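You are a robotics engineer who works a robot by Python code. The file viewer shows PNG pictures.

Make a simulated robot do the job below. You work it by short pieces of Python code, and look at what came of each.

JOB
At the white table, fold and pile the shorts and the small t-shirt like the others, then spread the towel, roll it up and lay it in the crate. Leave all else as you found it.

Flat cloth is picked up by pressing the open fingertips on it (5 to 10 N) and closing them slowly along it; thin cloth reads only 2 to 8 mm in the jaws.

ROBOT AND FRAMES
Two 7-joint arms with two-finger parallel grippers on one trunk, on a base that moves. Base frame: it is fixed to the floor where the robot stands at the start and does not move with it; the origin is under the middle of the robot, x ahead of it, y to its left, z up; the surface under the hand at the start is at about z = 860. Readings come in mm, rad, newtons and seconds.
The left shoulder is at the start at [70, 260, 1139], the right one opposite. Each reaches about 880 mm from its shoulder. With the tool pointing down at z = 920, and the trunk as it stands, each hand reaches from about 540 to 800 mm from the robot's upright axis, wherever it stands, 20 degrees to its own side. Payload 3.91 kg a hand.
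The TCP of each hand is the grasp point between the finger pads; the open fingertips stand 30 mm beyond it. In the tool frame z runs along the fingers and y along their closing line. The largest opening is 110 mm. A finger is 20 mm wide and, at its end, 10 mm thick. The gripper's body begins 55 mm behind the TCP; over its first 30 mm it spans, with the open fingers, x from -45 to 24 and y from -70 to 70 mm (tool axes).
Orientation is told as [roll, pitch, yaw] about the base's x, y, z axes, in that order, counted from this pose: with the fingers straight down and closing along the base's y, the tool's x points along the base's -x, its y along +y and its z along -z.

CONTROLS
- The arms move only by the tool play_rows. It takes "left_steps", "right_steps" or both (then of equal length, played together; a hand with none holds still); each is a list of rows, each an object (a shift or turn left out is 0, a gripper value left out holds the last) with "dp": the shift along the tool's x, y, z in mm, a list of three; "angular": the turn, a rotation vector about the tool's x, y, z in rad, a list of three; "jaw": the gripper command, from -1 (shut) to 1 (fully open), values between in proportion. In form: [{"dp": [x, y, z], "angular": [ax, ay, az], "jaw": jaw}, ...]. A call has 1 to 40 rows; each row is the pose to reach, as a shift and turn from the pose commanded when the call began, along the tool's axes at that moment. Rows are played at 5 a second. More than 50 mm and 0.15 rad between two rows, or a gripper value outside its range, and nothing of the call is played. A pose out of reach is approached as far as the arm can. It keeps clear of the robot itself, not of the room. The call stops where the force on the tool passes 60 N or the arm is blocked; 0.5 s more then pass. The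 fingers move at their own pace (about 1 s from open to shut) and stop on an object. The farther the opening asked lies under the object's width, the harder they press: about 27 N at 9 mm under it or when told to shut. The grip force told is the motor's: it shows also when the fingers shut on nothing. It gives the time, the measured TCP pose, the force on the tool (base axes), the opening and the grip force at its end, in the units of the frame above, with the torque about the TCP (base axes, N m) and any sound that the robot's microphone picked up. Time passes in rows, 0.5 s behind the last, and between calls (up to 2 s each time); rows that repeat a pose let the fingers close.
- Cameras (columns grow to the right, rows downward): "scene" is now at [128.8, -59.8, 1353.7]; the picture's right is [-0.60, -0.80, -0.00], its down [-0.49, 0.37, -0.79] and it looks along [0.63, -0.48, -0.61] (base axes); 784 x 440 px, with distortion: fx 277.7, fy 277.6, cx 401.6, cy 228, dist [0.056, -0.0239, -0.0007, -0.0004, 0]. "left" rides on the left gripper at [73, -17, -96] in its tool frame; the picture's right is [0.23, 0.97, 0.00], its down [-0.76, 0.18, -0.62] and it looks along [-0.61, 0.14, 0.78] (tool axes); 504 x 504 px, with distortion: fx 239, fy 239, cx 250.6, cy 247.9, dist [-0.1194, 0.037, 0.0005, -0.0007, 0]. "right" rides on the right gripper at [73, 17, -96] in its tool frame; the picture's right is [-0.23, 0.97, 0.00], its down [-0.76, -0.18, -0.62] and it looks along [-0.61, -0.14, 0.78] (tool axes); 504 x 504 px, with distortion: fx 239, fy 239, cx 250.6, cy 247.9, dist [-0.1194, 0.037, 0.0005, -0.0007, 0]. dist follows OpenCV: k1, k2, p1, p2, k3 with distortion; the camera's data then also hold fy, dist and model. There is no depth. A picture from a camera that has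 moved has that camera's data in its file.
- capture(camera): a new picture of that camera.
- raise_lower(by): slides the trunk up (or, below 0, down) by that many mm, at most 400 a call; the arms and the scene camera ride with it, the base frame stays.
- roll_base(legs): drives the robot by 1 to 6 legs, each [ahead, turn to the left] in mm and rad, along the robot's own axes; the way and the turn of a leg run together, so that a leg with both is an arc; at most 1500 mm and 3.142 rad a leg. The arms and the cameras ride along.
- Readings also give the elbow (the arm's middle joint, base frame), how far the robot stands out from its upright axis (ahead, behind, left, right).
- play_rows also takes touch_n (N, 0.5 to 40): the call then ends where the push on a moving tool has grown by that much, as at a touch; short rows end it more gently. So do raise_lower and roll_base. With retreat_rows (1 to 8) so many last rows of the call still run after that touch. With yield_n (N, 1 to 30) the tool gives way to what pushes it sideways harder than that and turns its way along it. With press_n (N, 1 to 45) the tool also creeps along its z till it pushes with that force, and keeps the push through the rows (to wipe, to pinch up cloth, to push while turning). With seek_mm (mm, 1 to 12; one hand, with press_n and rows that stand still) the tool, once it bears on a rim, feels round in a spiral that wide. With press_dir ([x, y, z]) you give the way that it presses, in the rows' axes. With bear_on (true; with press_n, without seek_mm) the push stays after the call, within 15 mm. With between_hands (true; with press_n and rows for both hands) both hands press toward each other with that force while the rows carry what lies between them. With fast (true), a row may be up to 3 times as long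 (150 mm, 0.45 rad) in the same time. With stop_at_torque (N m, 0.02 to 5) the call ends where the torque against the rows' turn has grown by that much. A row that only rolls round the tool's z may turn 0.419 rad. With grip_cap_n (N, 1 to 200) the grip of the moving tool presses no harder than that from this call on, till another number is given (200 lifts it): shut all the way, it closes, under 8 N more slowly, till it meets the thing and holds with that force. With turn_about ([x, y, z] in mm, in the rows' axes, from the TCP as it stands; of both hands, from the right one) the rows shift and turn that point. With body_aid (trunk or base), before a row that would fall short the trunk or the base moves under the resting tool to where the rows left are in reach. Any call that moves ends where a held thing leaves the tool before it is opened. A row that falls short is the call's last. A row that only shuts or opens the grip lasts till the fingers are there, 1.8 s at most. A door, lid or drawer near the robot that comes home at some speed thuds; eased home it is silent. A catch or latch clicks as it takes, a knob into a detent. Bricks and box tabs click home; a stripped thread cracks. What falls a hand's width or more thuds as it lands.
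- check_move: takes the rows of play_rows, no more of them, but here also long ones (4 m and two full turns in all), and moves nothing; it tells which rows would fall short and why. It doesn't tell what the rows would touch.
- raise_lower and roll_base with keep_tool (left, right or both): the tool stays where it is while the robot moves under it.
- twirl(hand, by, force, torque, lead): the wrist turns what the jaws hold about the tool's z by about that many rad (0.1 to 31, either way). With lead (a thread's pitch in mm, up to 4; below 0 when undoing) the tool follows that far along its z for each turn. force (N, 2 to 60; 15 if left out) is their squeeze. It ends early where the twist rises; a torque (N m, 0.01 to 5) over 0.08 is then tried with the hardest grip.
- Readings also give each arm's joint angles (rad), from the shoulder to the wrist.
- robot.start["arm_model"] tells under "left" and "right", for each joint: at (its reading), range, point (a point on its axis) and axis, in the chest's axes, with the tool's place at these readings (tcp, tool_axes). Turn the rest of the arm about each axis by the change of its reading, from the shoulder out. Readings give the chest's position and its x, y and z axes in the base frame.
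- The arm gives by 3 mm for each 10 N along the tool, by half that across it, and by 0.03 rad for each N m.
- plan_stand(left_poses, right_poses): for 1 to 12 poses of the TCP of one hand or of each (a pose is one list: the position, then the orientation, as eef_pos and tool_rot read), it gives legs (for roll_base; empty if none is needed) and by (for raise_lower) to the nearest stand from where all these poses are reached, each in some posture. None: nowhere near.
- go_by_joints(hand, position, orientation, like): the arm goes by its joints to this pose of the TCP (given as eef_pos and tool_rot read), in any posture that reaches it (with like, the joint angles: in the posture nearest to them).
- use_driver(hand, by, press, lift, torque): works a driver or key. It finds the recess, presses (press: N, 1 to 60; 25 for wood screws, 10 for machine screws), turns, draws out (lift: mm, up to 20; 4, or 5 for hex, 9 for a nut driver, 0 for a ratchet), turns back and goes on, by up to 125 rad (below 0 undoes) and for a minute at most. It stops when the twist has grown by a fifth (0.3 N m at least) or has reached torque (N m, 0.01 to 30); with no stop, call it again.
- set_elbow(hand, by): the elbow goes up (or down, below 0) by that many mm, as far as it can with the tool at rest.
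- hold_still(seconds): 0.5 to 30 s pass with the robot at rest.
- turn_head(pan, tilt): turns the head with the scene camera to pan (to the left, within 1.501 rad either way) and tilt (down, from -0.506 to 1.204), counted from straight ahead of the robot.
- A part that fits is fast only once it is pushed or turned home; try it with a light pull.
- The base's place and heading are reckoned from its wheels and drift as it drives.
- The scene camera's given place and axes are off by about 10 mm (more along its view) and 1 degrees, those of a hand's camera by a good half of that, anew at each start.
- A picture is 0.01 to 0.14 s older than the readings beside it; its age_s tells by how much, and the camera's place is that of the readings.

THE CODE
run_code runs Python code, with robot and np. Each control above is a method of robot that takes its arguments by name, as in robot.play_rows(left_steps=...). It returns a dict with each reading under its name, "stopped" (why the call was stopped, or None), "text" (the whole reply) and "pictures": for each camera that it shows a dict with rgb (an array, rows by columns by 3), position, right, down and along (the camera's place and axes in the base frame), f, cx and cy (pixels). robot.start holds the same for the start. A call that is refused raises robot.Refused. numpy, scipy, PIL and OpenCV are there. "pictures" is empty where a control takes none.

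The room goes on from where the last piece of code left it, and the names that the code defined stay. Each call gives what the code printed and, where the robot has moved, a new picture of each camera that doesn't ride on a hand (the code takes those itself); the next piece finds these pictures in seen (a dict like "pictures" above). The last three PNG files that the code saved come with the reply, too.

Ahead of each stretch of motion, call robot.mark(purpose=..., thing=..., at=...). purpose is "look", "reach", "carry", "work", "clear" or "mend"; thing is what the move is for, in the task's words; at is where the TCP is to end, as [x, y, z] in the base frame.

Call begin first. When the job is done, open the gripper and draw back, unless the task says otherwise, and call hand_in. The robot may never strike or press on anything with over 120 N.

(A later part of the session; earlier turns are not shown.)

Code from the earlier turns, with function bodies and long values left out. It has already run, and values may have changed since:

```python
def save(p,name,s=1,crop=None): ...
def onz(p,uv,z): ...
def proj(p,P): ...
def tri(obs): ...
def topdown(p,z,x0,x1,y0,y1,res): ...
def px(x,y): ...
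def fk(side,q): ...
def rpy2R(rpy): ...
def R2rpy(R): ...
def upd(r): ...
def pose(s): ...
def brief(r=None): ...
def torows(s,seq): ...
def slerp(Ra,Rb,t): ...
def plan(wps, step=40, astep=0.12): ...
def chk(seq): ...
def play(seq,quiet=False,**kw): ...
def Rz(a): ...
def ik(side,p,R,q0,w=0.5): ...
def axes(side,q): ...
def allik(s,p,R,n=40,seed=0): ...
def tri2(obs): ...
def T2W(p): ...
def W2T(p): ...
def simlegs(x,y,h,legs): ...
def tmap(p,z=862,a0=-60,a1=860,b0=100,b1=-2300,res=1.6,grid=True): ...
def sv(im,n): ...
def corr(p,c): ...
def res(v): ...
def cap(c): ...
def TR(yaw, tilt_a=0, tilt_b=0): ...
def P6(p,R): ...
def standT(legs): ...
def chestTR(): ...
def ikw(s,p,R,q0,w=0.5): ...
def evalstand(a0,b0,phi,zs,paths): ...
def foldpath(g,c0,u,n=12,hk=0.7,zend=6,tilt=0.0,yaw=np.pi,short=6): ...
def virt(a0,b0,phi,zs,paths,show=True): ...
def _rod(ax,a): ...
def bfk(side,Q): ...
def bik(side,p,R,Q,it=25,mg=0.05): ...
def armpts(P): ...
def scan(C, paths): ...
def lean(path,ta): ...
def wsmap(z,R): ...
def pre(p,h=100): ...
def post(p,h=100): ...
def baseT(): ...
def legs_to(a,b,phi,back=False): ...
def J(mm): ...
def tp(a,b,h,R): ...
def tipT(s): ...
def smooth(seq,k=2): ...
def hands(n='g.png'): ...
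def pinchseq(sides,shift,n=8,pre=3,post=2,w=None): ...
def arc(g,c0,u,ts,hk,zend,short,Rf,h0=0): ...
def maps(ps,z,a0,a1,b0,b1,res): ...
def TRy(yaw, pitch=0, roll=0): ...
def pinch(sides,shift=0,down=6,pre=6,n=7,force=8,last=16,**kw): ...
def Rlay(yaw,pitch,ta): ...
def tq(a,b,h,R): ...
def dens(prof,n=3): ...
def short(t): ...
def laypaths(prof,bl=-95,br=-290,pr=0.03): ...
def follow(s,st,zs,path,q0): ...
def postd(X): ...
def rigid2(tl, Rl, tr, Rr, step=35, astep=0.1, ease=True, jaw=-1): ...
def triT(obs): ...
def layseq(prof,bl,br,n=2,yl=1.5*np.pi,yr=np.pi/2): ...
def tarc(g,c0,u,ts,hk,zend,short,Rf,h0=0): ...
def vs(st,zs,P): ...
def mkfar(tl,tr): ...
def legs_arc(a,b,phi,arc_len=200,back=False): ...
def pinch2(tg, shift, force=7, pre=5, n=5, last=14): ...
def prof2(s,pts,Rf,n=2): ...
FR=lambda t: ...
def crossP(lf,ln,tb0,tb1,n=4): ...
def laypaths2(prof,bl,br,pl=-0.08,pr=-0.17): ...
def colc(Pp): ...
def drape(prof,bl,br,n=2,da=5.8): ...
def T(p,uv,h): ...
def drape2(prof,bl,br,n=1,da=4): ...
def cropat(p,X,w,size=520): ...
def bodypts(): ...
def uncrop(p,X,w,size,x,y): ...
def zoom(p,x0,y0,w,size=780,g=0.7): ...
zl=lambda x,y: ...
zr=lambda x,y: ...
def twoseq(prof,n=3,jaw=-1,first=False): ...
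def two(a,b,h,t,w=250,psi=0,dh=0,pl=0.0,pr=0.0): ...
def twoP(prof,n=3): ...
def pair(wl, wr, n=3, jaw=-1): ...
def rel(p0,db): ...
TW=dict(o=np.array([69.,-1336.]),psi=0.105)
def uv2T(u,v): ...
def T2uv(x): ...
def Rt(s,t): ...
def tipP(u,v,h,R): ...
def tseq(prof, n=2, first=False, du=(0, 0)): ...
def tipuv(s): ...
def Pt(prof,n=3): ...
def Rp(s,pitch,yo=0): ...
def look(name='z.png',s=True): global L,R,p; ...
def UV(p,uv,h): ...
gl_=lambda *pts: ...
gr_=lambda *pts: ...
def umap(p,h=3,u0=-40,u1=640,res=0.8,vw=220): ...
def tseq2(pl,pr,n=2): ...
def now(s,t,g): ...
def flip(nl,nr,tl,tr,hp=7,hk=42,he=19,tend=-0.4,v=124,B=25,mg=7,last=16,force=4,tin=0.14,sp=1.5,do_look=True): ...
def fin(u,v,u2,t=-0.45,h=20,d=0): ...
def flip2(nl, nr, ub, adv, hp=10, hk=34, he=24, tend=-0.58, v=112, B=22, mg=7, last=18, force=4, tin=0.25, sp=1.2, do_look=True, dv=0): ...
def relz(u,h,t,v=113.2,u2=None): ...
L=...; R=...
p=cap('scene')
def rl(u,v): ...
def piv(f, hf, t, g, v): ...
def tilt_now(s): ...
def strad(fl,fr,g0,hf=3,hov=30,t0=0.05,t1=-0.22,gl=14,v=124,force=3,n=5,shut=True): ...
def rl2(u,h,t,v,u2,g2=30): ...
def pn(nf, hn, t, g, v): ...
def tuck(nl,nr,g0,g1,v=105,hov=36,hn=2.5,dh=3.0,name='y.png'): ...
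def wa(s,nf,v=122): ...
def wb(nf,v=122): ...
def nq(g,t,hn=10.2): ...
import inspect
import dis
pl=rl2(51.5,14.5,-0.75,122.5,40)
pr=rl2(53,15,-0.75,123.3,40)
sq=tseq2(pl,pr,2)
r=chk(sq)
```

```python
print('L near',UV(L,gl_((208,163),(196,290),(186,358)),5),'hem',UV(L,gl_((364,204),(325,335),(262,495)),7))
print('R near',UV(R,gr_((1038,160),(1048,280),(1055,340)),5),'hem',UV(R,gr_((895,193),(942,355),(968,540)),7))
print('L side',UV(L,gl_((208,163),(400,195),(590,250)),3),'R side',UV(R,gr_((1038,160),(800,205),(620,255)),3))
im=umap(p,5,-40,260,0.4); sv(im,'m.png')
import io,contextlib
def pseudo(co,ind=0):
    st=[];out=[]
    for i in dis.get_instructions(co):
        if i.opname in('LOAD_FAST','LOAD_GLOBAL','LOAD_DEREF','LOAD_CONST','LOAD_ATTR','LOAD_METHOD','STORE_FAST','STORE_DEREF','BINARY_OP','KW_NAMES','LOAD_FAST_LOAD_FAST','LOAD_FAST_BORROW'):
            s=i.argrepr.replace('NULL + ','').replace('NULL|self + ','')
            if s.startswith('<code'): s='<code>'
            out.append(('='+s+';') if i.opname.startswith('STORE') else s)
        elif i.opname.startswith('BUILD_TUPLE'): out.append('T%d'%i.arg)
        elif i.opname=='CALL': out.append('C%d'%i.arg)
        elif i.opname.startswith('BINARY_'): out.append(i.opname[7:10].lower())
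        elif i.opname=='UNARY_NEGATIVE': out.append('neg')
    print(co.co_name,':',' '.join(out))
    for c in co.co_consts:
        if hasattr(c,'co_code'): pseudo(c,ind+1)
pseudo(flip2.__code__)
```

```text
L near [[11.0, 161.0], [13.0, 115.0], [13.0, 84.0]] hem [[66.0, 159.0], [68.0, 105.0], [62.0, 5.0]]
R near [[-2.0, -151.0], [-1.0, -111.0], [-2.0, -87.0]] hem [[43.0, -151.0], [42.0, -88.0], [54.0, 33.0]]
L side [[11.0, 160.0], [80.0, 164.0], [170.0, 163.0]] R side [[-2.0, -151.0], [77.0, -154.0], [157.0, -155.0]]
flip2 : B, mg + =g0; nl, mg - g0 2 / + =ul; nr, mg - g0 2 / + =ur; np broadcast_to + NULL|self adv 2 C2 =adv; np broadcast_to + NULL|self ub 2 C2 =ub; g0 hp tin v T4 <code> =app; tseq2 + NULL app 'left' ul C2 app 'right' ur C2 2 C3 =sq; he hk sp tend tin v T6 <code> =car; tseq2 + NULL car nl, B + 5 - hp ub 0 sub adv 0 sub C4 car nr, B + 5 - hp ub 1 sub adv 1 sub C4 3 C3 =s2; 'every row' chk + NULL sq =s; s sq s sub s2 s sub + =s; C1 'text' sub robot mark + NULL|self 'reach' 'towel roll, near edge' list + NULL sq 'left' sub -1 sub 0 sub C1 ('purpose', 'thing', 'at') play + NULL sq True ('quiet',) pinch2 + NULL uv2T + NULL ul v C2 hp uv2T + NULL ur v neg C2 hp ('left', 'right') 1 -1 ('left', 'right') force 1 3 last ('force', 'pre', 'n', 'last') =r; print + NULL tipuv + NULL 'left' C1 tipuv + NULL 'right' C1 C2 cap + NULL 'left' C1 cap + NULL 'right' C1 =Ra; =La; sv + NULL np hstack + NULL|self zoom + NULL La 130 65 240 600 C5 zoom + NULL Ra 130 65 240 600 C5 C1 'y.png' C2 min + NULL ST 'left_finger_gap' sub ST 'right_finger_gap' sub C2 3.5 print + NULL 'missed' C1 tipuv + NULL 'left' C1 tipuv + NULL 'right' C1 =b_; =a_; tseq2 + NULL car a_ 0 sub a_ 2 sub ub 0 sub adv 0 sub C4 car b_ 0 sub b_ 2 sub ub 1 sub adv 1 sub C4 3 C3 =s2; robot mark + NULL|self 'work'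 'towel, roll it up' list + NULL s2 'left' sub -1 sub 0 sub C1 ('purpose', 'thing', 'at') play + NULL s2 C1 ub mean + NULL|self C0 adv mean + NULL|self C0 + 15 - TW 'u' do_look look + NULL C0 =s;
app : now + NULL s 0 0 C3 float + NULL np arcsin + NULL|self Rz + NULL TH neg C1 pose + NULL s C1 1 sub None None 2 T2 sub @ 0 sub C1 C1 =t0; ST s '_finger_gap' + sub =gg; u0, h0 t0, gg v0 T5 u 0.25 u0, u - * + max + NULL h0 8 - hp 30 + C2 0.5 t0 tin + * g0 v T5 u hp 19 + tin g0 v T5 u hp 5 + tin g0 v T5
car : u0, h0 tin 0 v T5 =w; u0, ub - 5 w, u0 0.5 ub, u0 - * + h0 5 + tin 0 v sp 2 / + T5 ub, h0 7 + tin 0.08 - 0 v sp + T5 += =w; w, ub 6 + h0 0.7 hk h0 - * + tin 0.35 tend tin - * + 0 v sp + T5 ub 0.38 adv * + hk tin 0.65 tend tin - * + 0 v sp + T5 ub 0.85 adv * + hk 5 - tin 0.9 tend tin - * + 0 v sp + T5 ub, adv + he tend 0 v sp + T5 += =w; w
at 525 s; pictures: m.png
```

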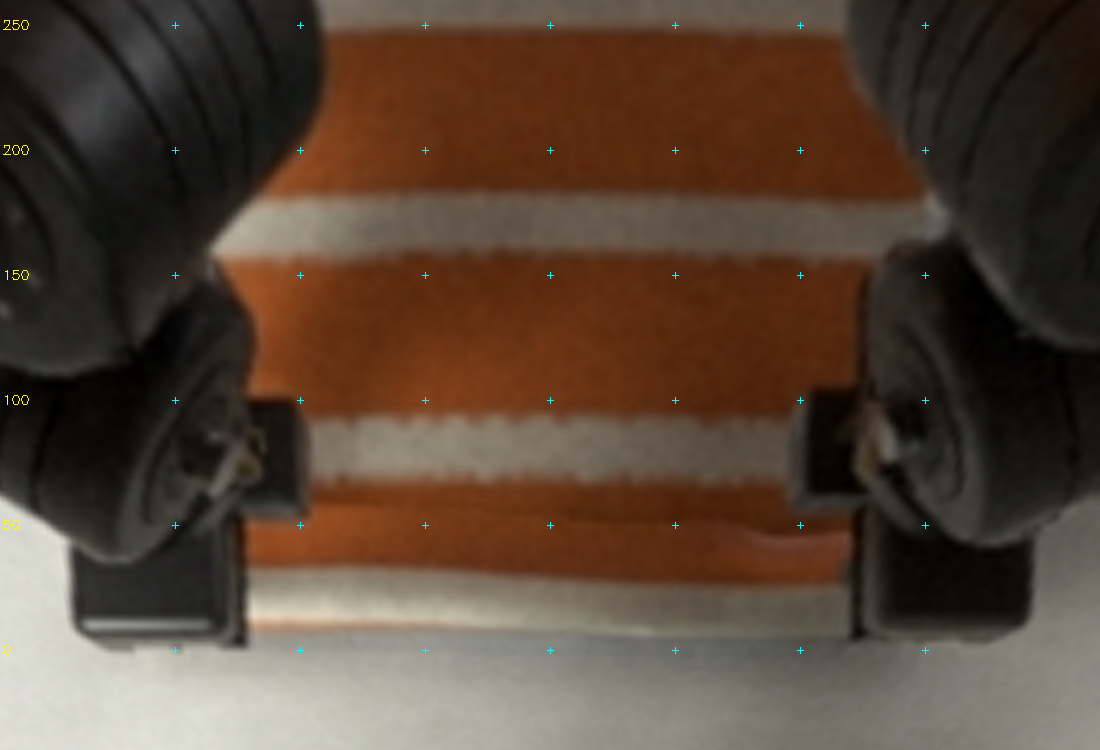

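```python
flip2(8,1,(28,21),(65,63),hp=5,hk=37,he=13,tend=-0.68,v=116,B=22,tin=0.18,force=4)
```

```text
check(18 rows): every row is in reach
left [958.7, -1502.6, 897.8] [0.18, 0.0, -0.787] F [-2.0, -1.3, 6.1] gap 5.9 gf 16.8 elb [951.0, -1318.0, 1258.0] q [1.356, 0.028, -2.241, 2.15, -1.208, -0.689, 2.166]
right [1117.0, -1673.6, 896.5] [-0.18, 0.002, 2.36] F [-1.2, -1.4, 4.4] gap 4.8 gf 27.4 elb [1305.0, -1702.0, 1256.0] q [1.349, 0.105, -2.251, 2.183, -1.182, -0.735, 2.028]
t 529.1 base [798.6, -1795.9, 0.749] out [510.0, 280.0, 330.0, 360.0] chest [797.5, -1795.9, 1357.9]
>> left joints allow a turn about the tool's z of: [5.236, -0.873]
>> right joints allow a turn about the tool's z of: [0.873, -5.061]
[ 27.9 115.9   6.3] [  19.7 -117.     5. ]
left [1022.1, -1437.6, 895.8] [-0.681, 0.0, -0.789] F [-0.7, -0.4, 1.1] gap 4.2 gf 27.0 elb [947.0, -1311.0, 1264.0] q [1.367, 0.051, -2.215, 1.204, -1.133, 0.667, 1.18]
right [1180.7, -1610.1, 897.3] [0.677, 0.005, 2.348] F [0.3, 0.4, 1.3] gap 4.2 gf 26.9 elb [1294.0, -1685.0, 1268.0] q [1.377, 0.052, -2.234, 1.216, -1.161, 0.656, 1.114]
t 531.9 base [798.6, -1795.9, 0.749] out [590.0, 280.0, 340.0, 340.0] chest [798.6, -1794.4, 1359.2]
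>> left joints allow a turn about the tool's z of: [4.363, -1.92]
>> right joints allow a turn about the tool's z of: [1.92, -4.363]
at 532 s; pictures: scene, y.png, z.png
```

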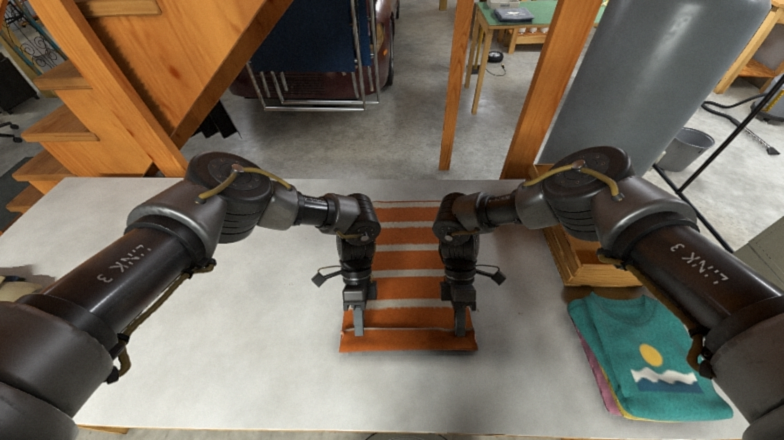

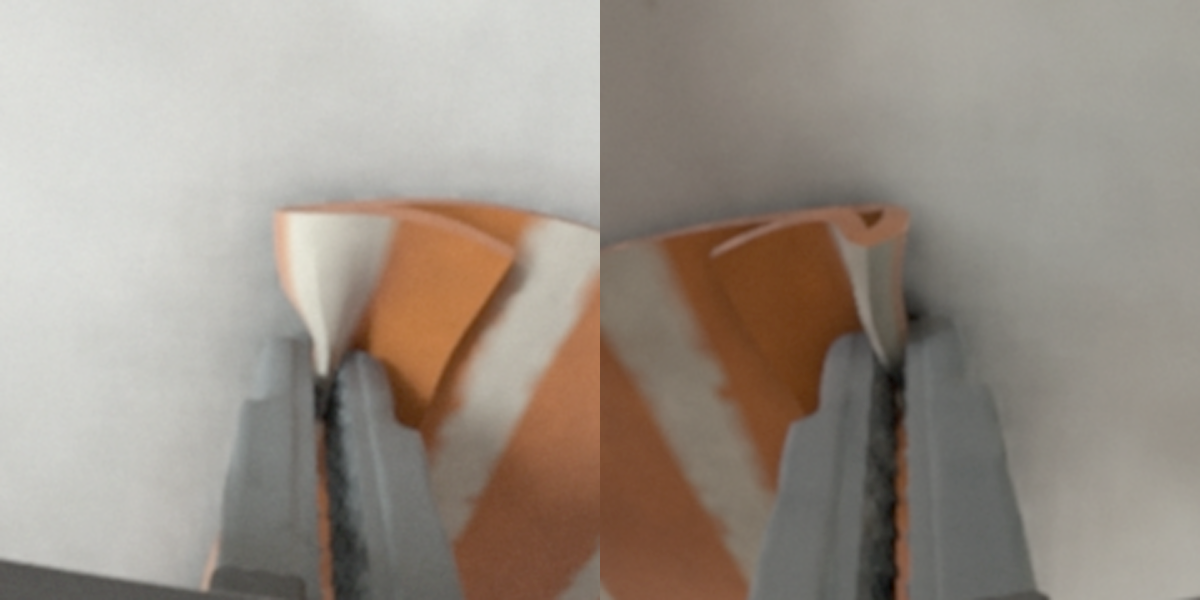

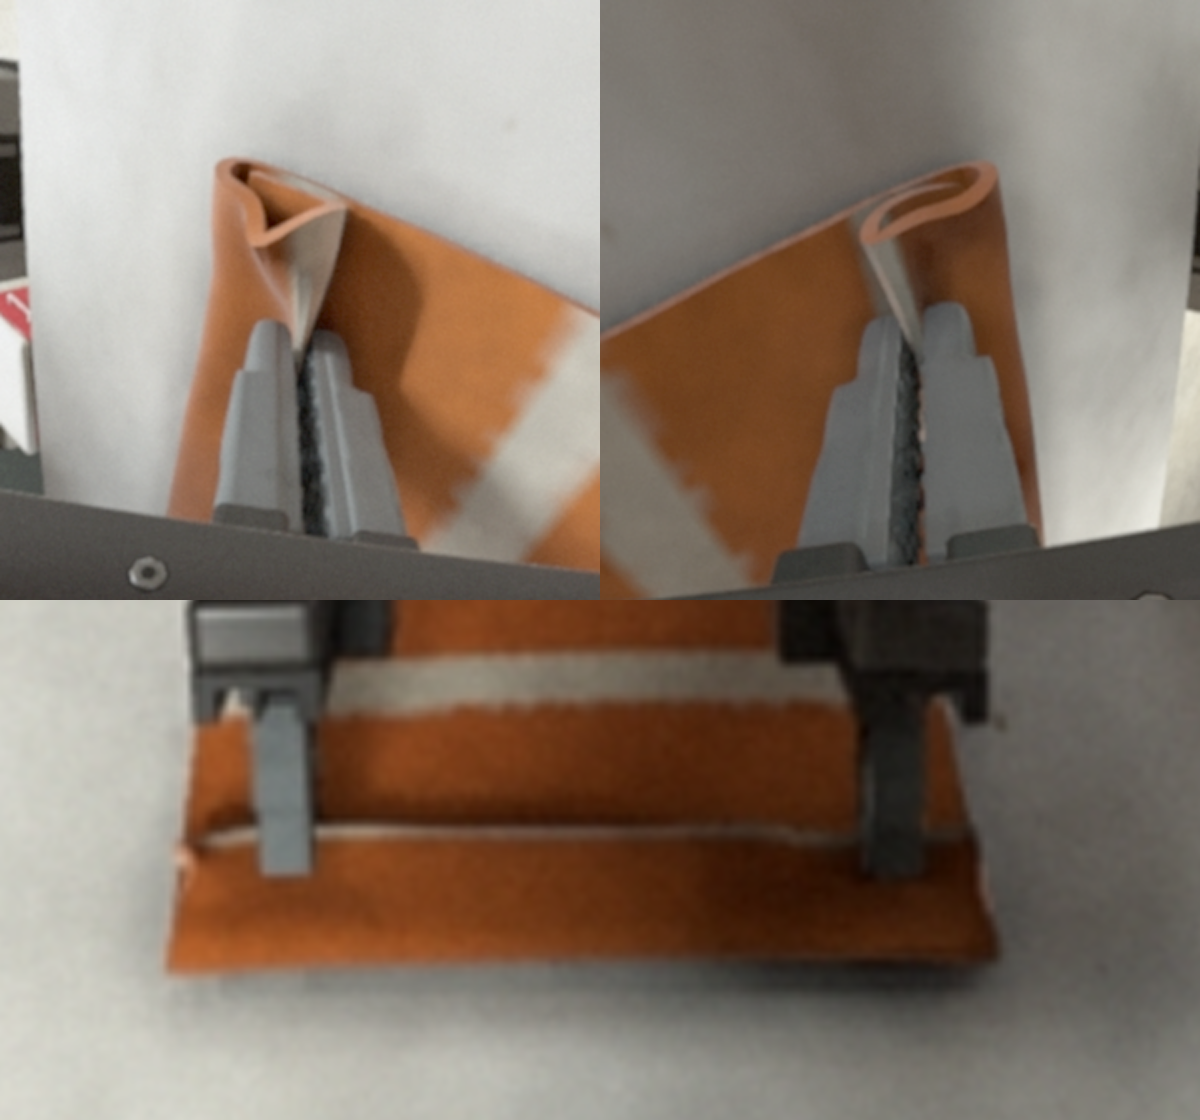

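```python
print('L near',UV(L,gl_((216,168),(205,330),(168,510)),6),'R near',UV(R,gr_((999,172),(1015,330),(1042,520)),6))
a,b=tipuv('left'),tipuv('right'); print(a,b)
pl=rl2(a[0],a[2]+0.5,-0.68,117.2,72); pr=rl2(b[0],b[2],-0.68,117.2,66)
sq=tseq2(pl,pr,2)
r=chk(sq)
if 'every row' in r['text']:
    robot.mark(purpose='work',thing='towel, roll it up',at=list(sq['left'][-1][0]))
    play(sq); look()
```

```text
L near [[54.0, 158.0], [61.0, 103.0], [54.0, -6.0]] R near [[36.0, -148.0], [40.0, -94.0], [39.0, 17.0]]
[ 94.5 117.4  10.5] [  85.5 -116.8   11.9]
check(10 rows): every row is in reach
left [992.5, -1470.3, 934.6] [0.119, -0.003, -0.791] F [-0.1, -0.6, 0.1] gap 28.4 gf 0.1 elb [933.0, -1285.0, 1306.0] q [1.477, 0.129, -2.149, 2.114, -1.141, -0.485, 1.974]
right [1149.6, -1637.2, 935.8] [-0.115, -0.004, 2.353] F [-0.1, -0.9, 0.0] gap 28.6 gf 0.0 elb [1331.0, -1718.0, 1309.0] q [1.484, 0.187, -2.161, 2.14, -1.117, -0.499, 1.861]
t 534.5 base [798.6, -1795.9, 0.749] out [520.0, 280.0, 360.0, 380.0] chest [798.7, -1794.1, 1358.2]
>> left joints allow a turn about the tool's z of: [5.061, -1.047]
>> right joints allow a turn about the tool's z of: [1.047, -4.887]
at 535 s; pictures: scene, z.png
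```

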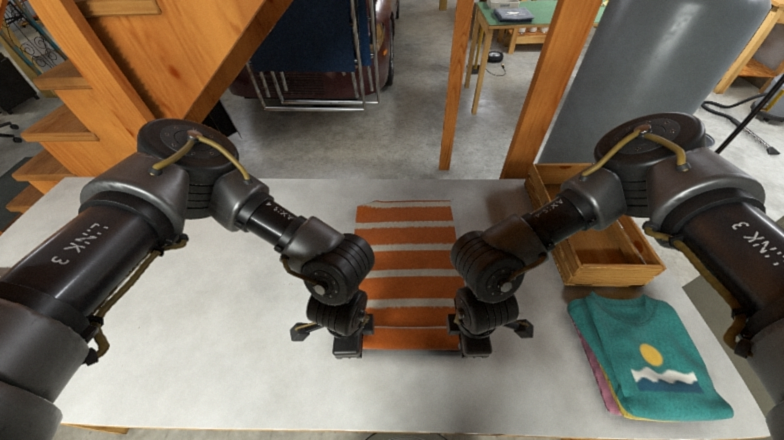

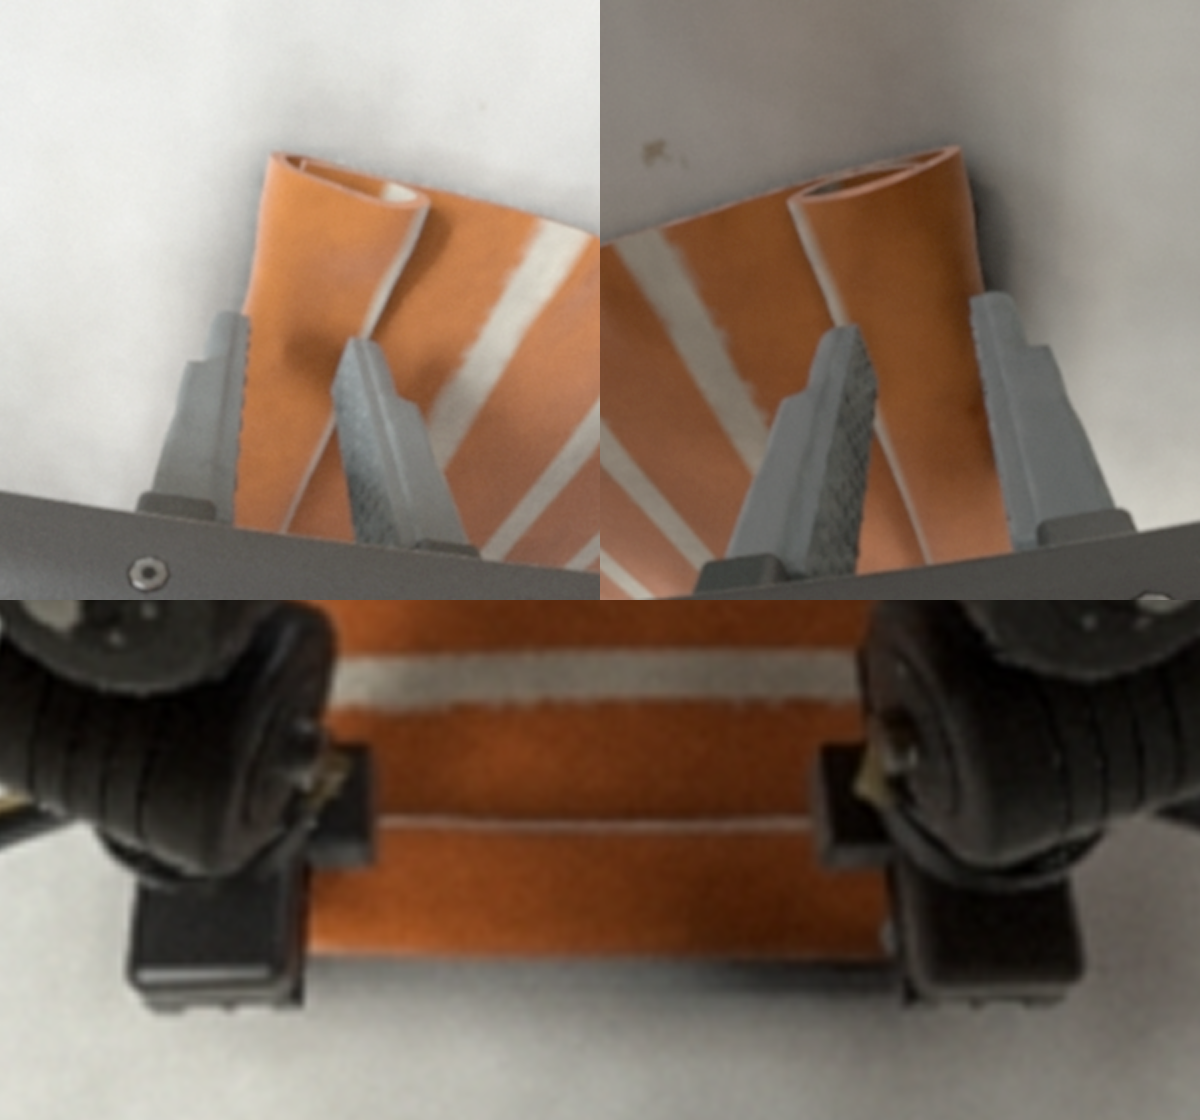

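```python
print('L near',UV(L,gl_((272,154),(246,305)),6),'far',UV(L,gl_((430,205),(372,335),(290,525)),11))
print('R near',UV(R,gr_((960,149),(981,288)),6),'far',UV(R,gr_((789,203),(836,325),(928,560)),11))
print('L side',UV(L,gl_((272,154),(480,205),(590,232)),3),'R side',UV(R,gr_((960,149),(760,193),(620,238)),3))
im=umap(p,8,0,260,0.4); sv(im,'m.png')
```

```text
L near [[64.0, 163.0], [66.0, 109.0]] far [[120.0, 160.0], [117.0, 107.0], [114.0, -15.0]]
R near [[47.0, -154.0], [48.0, -108.0]] far [[103.0, -152.0], [103.0, -106.0], [104.0, 47.0]]
L side [[65.0, 162.0], [143.0, 163.0], [195.0, 165.0]] R side [[47.0, -154.0], [115.0, -155.0], [177.0, -154.0]]
at 535 s; pictures: m.png
```

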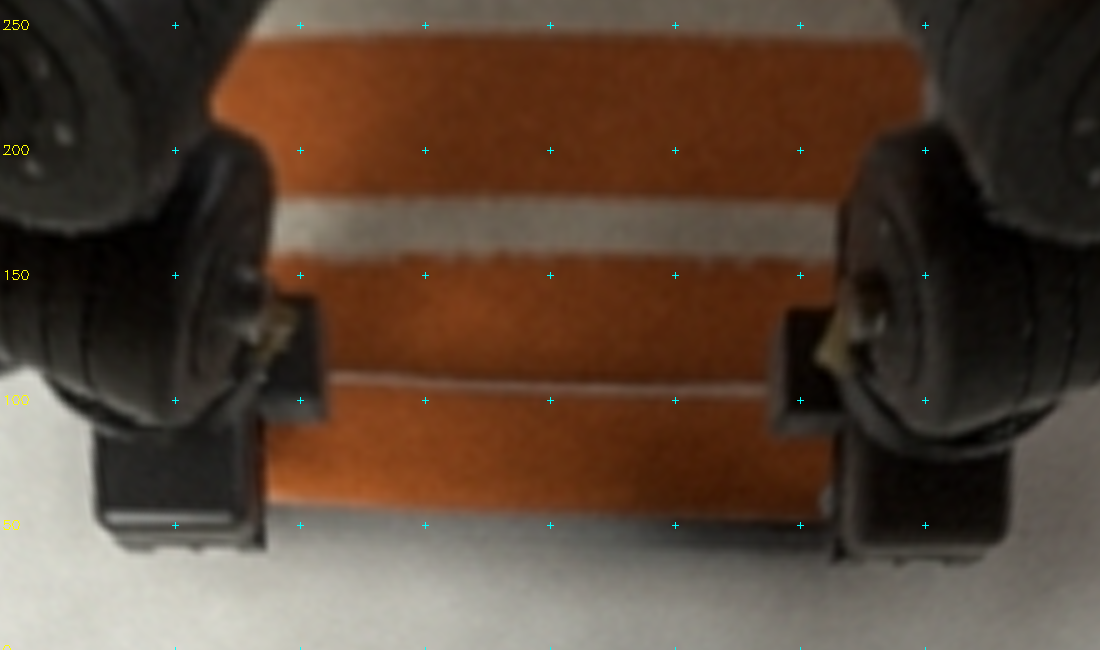

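```python
flip2(60,50,(38,28),(69,71),hp=7,hk=40,he=16,tend=-0.68,v=117,B=22,tin=0.2,force=4)
```

```text
check(24 rows): every row is in reach
left [993.6, -1466.7, 900.5] [0.201, 0.003, -0.789] F [-1.6, -1.7, 6.4] gap 7.3 gf 19.5 elb [936.0, -1295.0, 1276.0] q [1.401, 0.101, -2.213, 2.047, -1.124, -0.625, 1.958]
right [1151.1, -1638.8, 899.2] [-0.204, -0.003, 2.354] F [-1.1, -1.3, 2.3] gap 4.4 gf 27.4 elb [1324.0, -1719.0, 1272.0] q [1.388, 0.173, -2.21, 2.079, -1.101, -0.668, 1.829]
t 538.5 base [798.6, -1795.9, 0.749] out [520.0, 280.0, 350.0, 380.0] chest [797.5, -1795.9, 1358.3]
>> left joints allow a turn about the tool's z of: [5.061, -1.047]
>> right joints allow a turn about the tool's z of: [1.222, -4.887]
[ 78.6 116.9   9.1] [  69.1 -116.2    7.8]
left [1031.5, -1427.4, 899.7] [-0.684, 0.002, -0.787] F [0.0, -1.3, 1.7] gap 5.5 gf 26.5 elb [954.0, -1318.0, 1267.0] q [1.381, 0.023, -2.246, 1.134, -1.147, 0.728, 1.133]
right [1192.6, -1600.7, 901.4] [0.679, 0.0, 2.347] F [-0.9, 1.1, 3.2] gap 4.2 gf 26.8 elb [1288.0, -1678.0, 1270.0] q [1.388, 0.026, -2.258, 1.143, -1.18, 0.712, 1.056]
t 542.5 base [798.6, -1795.9, 0.749] out [600.0, 280.0, 330.0, 330.0] chest [798.3, -1795.1, 1358.0]
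>> left joints allow a turn about the tool's z of: [4.363, -1.92]
>> right joints allow a turn about the tool's z of: [2.094, -4.189]
at 543 s; pictures: scene, y.png, z.png
```

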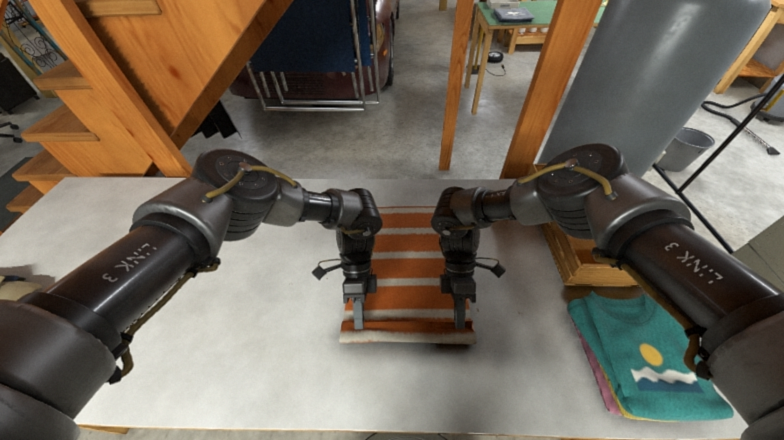

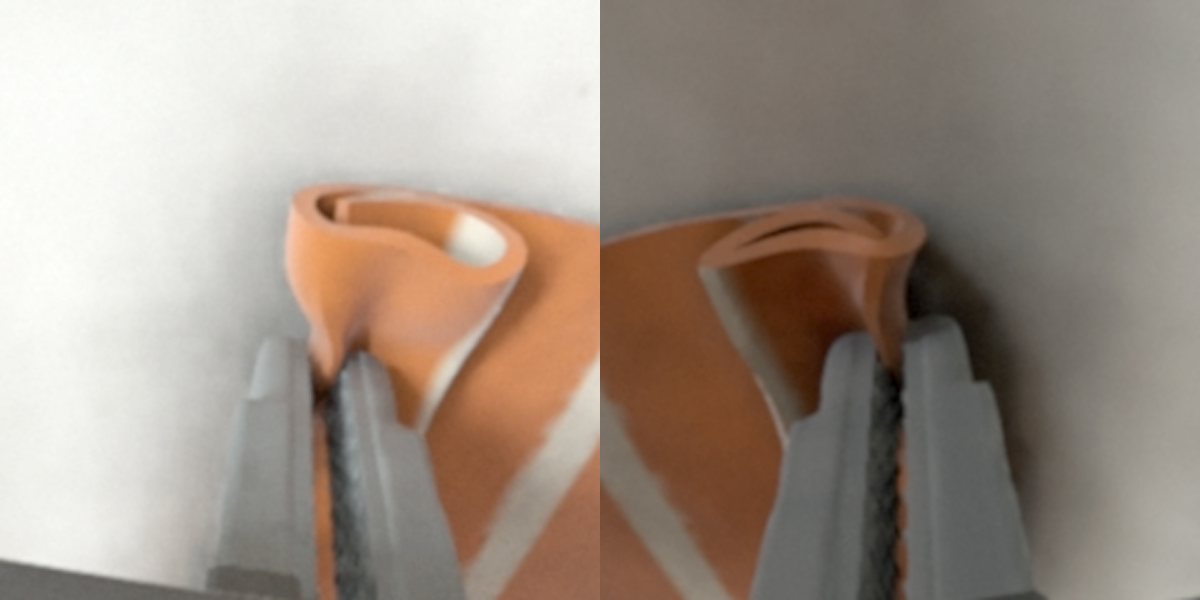

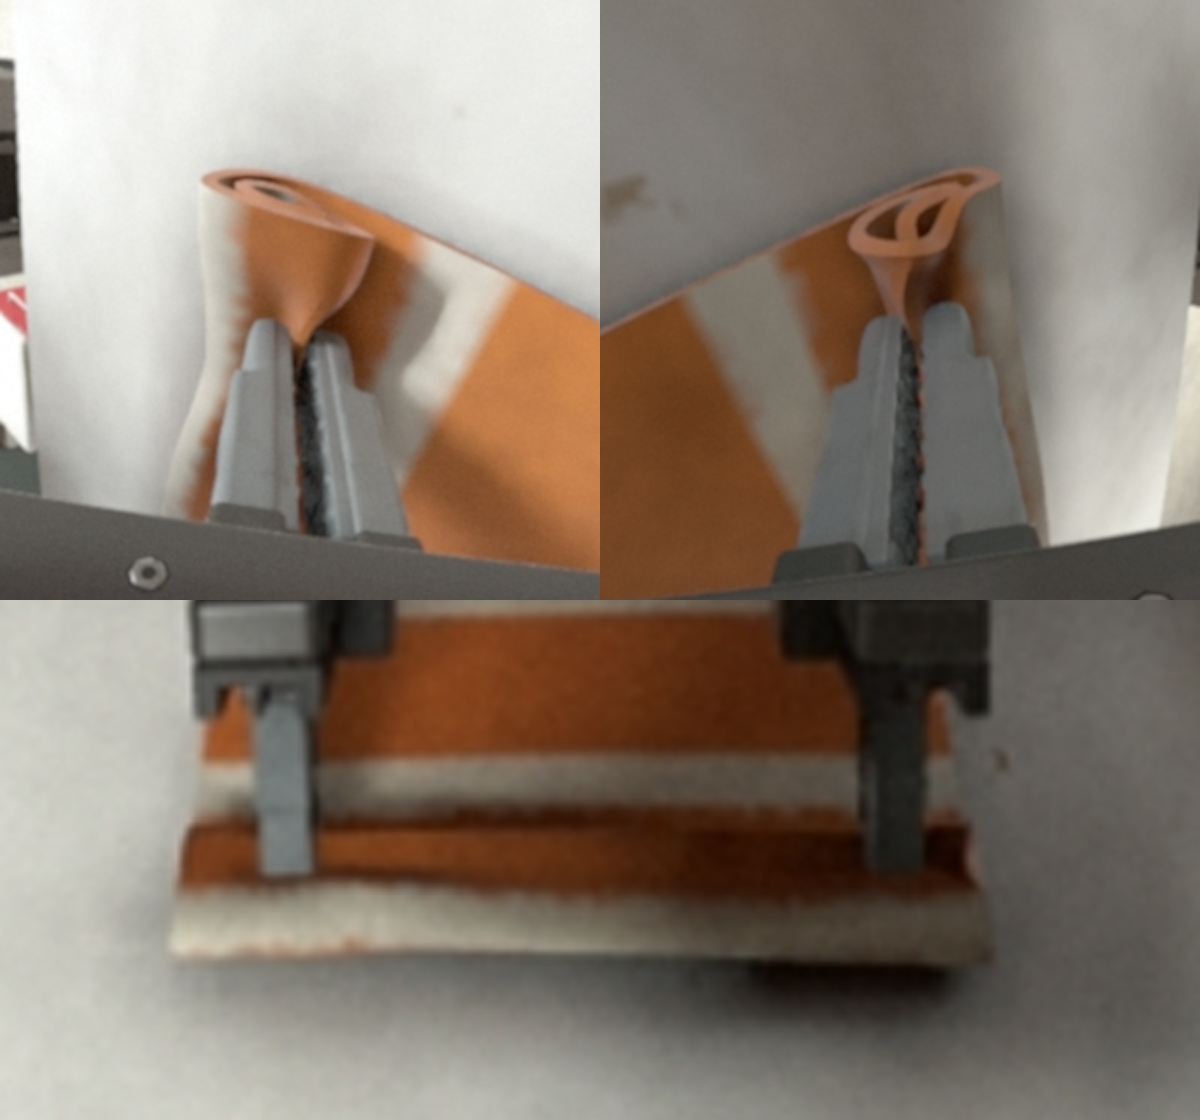

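```python
print('L near',UV(L,gl_((201,182),(206,330),(165,500)),8),'R near',UV(R,gr_((1001,178),(1015,330),(1047,520)),8))
a,b=tipuv('left'),tipuv('right'); print(a,b)
pl=rl2(a[0],a[2]+1,-0.68,118.2,78); pr=rl2(b[0],b[2]+0.5,-0.68,118.2,72)
sq=tseq2(pl,pr,2)
r=chk(sq)
if 'every row' in r['text']:
    robot.mark(purpose='work',thing='towel, roll it up',at=list(sq['left'][-1][0]))
    play(sq); look()
```

```text
L near [[60.0, 152.0], [73.0, 103.0], [63.0, -3.0]] R near [[48.0, -147.0], [52.0, -93.0], [47.0, 25.0]]
[108.2 118.   14.4] [ 100.5 -118.4   16.1]
check(10 rows): every row is in reach
left [995.4, -1467.0, 939.0] [0.126, -0.005, -0.789] F [-0.5, -0.6, 0.2] gap 28.4 gf 0.0 elb [934.0, -1284.0, 1315.0] q [1.503, 0.129, -2.164, 2.115, -1.119, -0.476, 1.97]
right [1154.2, -1635.6, 939.3] [-0.117, 0.002, 2.354] F [0.2, -0.6, 0.2] gap 30.6 gf 0.0 elb [1333.0, -1719.0, 1312.0] q [1.494, 0.192, -2.152, 2.133, -1.124, -0.482, 1.848]
t 545.0 base [798.6, -1795.9, 0.749] out [520.0, 280.0, 360.0, 390.0] chest [798.5, -1795.6, 1357.8]
>> left joints allow a turn about the tool's z of: [5.061, -1.047]
>> right joints allow a turn about the tool's z of: [1.047, -4.887]
at 545 s; pictures: scene, z.png
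```

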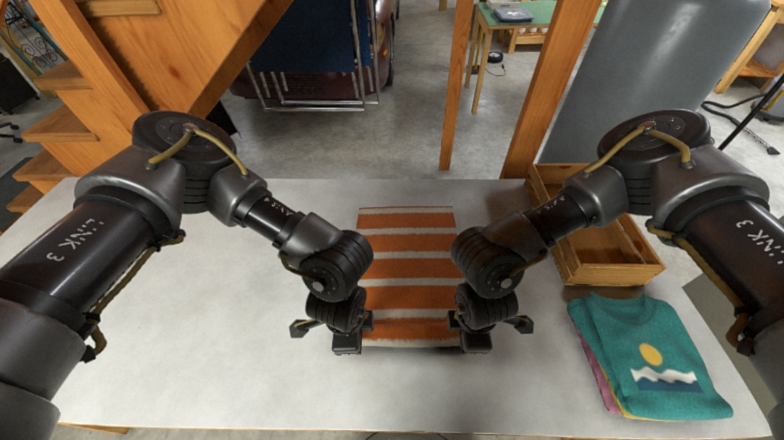

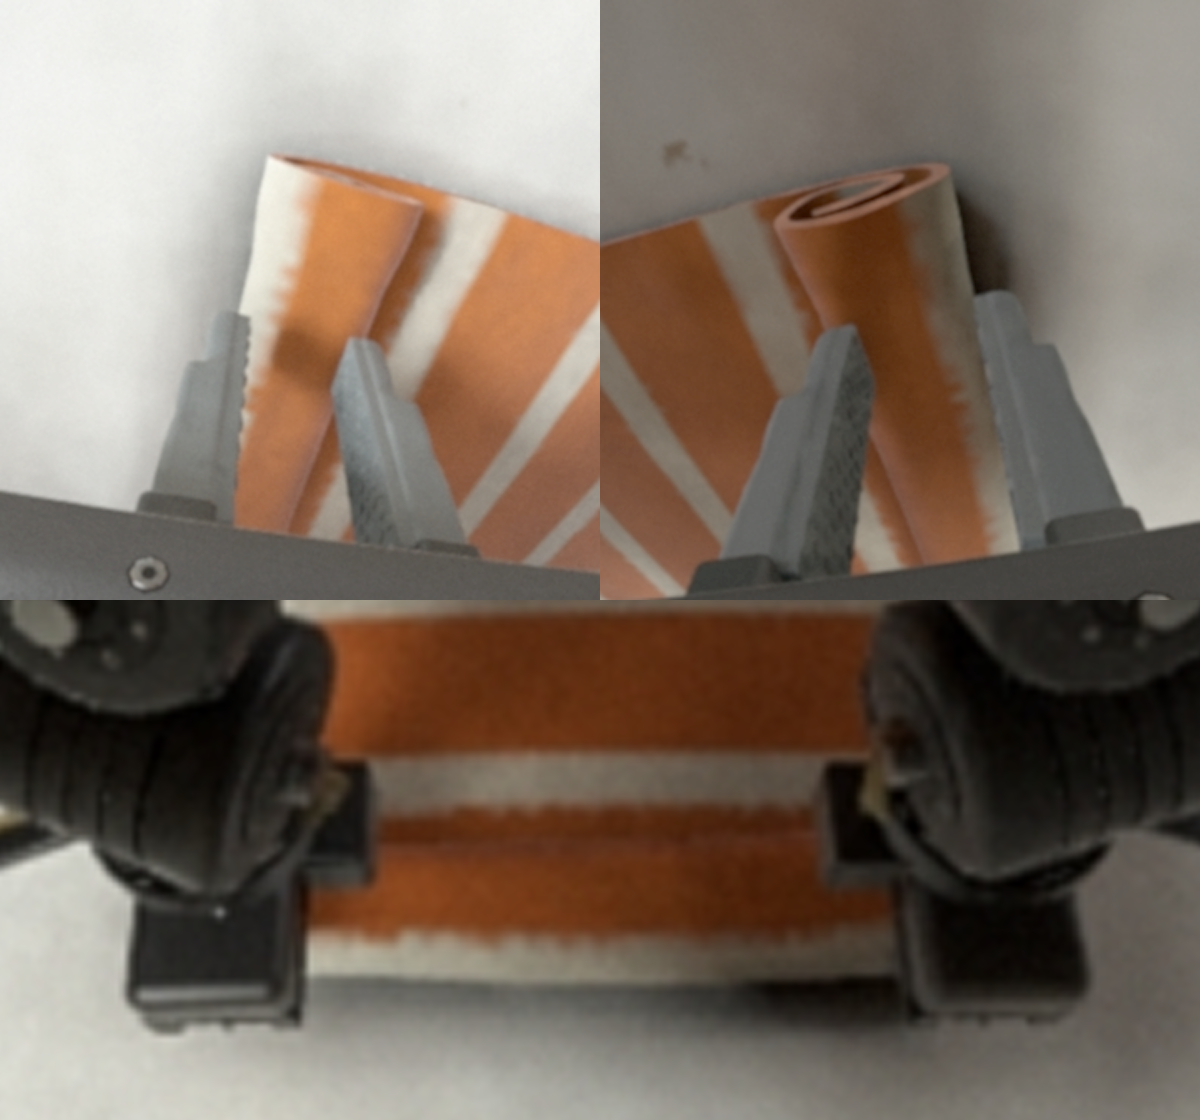

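```python
print('L near',UV(L,gl_((268,157),(241,305)),8),'far',UV(L,gl_((422,205),(368,335),(288,530)),14))
print('R near',UV(R,gr_((949,168),(974,288)),9),'far',UV(R,gr_((775,225),(824,325),(922,560)),14))
print('L side',UV(L,gl_((268,157),(480,207),(590,235)),3),'R side',UV(R,gr_((949,168),(760,200),(620,238)),3))
im=umap(p,10,0,560,0.6); sv(im,'m.png')
```

```text
L near [[68.0, 161.0], [69.0, 107.0]] far [[123.0, 159.0], [121.0, 106.0], [119.0, -22.0]]
R near [[56.0, -152.0], [55.0, -111.0]] far [[115.0, -148.0], [112.0, -109.0], [111.0, 43.0]]
L side [[69.0, 161.0], [151.0, 162.0], [205.0, 163.0]] R side [[57.0, -151.0], [123.0, -155.0], [185.0, -156.0]]
at 545 s; pictures: m.png
```

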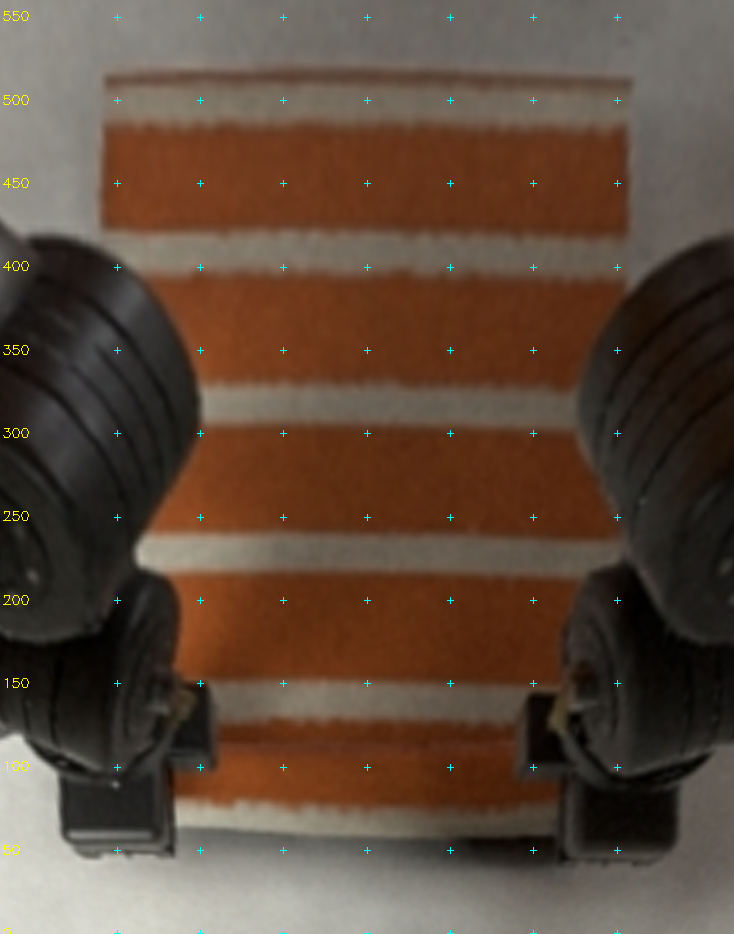

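```python
flip2(64,57,(36,29),(70,73),hp=9,hk=42,he=19,tend=-0.68,v=117,B=22,tin=0.22,force=4)
```

```text
check(24 rows): every row is in reach
left [996.0, -1465.1, 903.4] [0.218, 0.007, -0.791] F [-0.9, -2.0, 4.0] gap 8.4 gf 17.6 elb [940.0, -1298.0, 1281.0] q [1.415, 0.086, -2.224, 2.054, -1.129, -0.632, 1.984]
right [1156.6, -1634.9, 901.7] [-0.222, 0.003, 2.356] F [-0.9, -0.7, 1.5] gap 4.8 gf 11.2 elb [1323.0, -1716.0, 1277.0] q [1.403, 0.164, -2.218, 2.079, -1.101, -0.674, 1.84]
t 548.3 base [798.6, -1795.9, 0.749] out [520.0, 280.0, 350.0, 380.0] chest [798.2, -1795.5, 1357.9]
>> left joints allow a turn about the tool's z of: [5.061, -1.047]
>> right joints allow a turn about the tool's z of: [1.222, -4.887]
[ 81.9 116.4  12. ] [  76.3 -117.5   10.4]
left [1030.8, -1427.3, 903.1] [-0.682, -0.002, -0.784] F [1.3, -1.1, 1.8] gap 6.6 gf 12.8 elb [951.0, -1314.0, 1271.0] q [1.388, 0.037, -2.239, 1.161, -1.138, 0.721, 1.15]
right [1193.8, -1598.0, 904.2] [0.681, -0.003, 2.356] F [-0.4, 1.2, 1.6] gap 4.0 gf 27.2 elb [1286.0, -1675.0, 1272.0] q [1.395, 0.017, -2.265, 1.134, -1.183, 0.724, 1.044]
t 552.3 base [798.6, -1795.9, 0.749] out [610.0, 280.0, 330.0, 330.0] chest [799.1, -1794.8, 1358.6]
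>> left joints allow a turn about the tool's z of: [4.363, -1.92]
>> right joints allow a turn about the tool's z of: [2.094, -4.189]
at 552 s; pictures: scene, y.png, z.png
```

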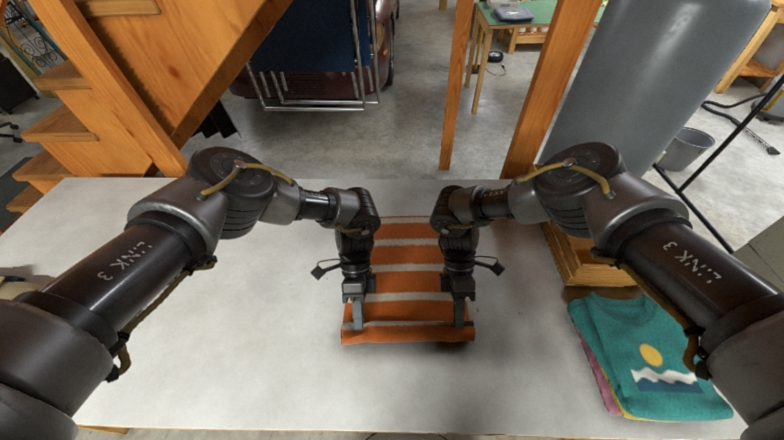

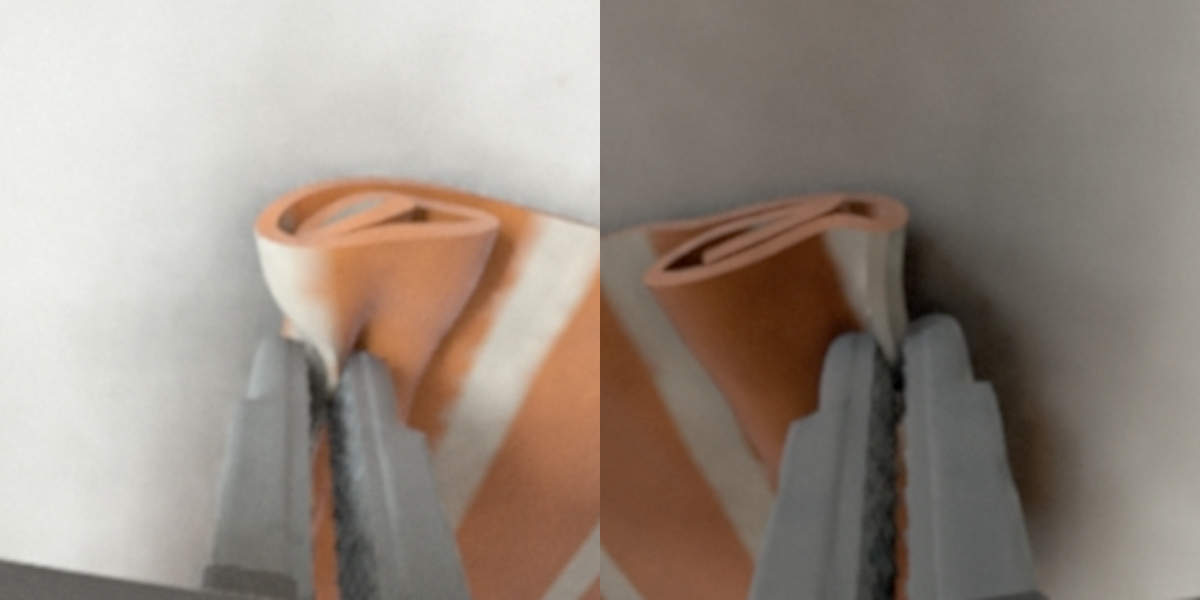

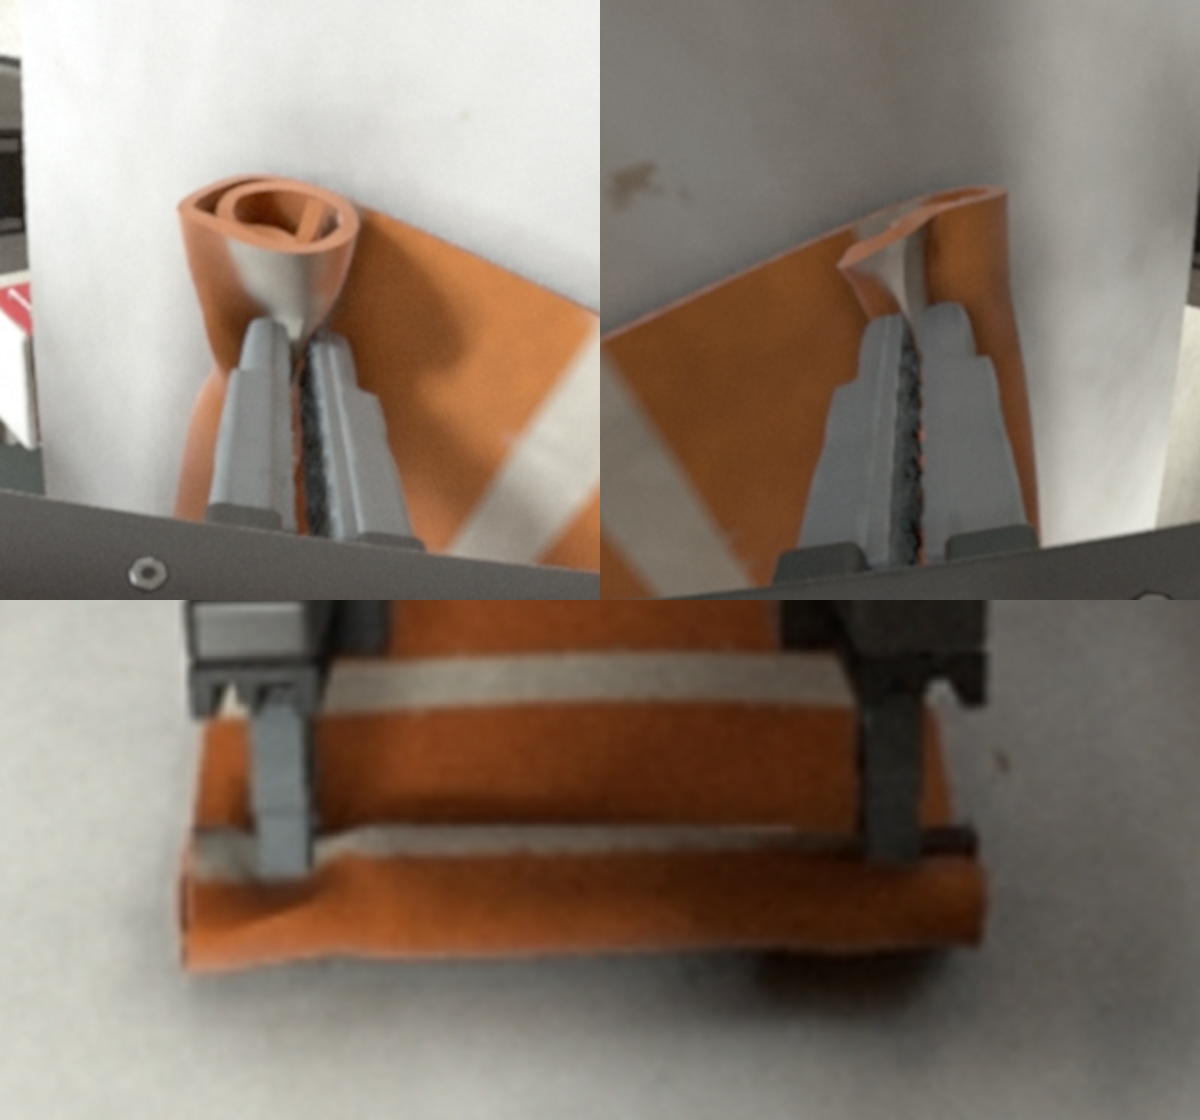

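```python
a,b=tipuv('left'),tipuv('right'); print(a,b)
pl=[(a[0],19,-0.68,0,118.2)]+rl2(a[0]+8,20,-0.66,118.2,86); pr=[(b[0],19,-0.68,0,118.2)]+rl2(b[0]+4,19,-0.66,118.2,82)
sq=tseq2(pl,pr,2)
r=chk(sq)
if 'every row' in r['text']:
    robot.mark(purpose='work',thing='towel, roll it up',at=list(sq['left'][-1][0]))
    play(sq); look()
```

```text
[107.9 118.4  17.8] [ 103.2 -117.4   18.9]
check(12 rows): every row is in reach
left [1000.8, -1461.5, 943.7] [0.124, -0.002, -0.789] F [0.1, -0.4, -0.1] gap 30.8 gf 0.1 elb [933.0, -1282.0, 1323.0] q [1.524, 0.133, -2.164, 2.103, -1.108, -0.449, 1.951]
right [1161.1, -1628.1, 942.7] [-0.12, 0.0, 2.351] F [-0.1, -0.6, 0.0] gap 28.2 gf 0.1 elb [1335.0, -1721.0, 1318.0] q [1.511, 0.199, -2.15, 2.114, -1.108, -0.463, 1.824]
t 555.2 base [798.6, -1795.9, 0.749] out [520.0, 280.0, 360.0, 390.0] chest [798.3, -1795.2, 1357.9]
>> left joints allow a turn about the tool's z of: [4.887, -1.047]
>> right joints allow a turn about the tool's z of: [1.222, -4.887]
at 555 s; pictures: scene, z.png
```

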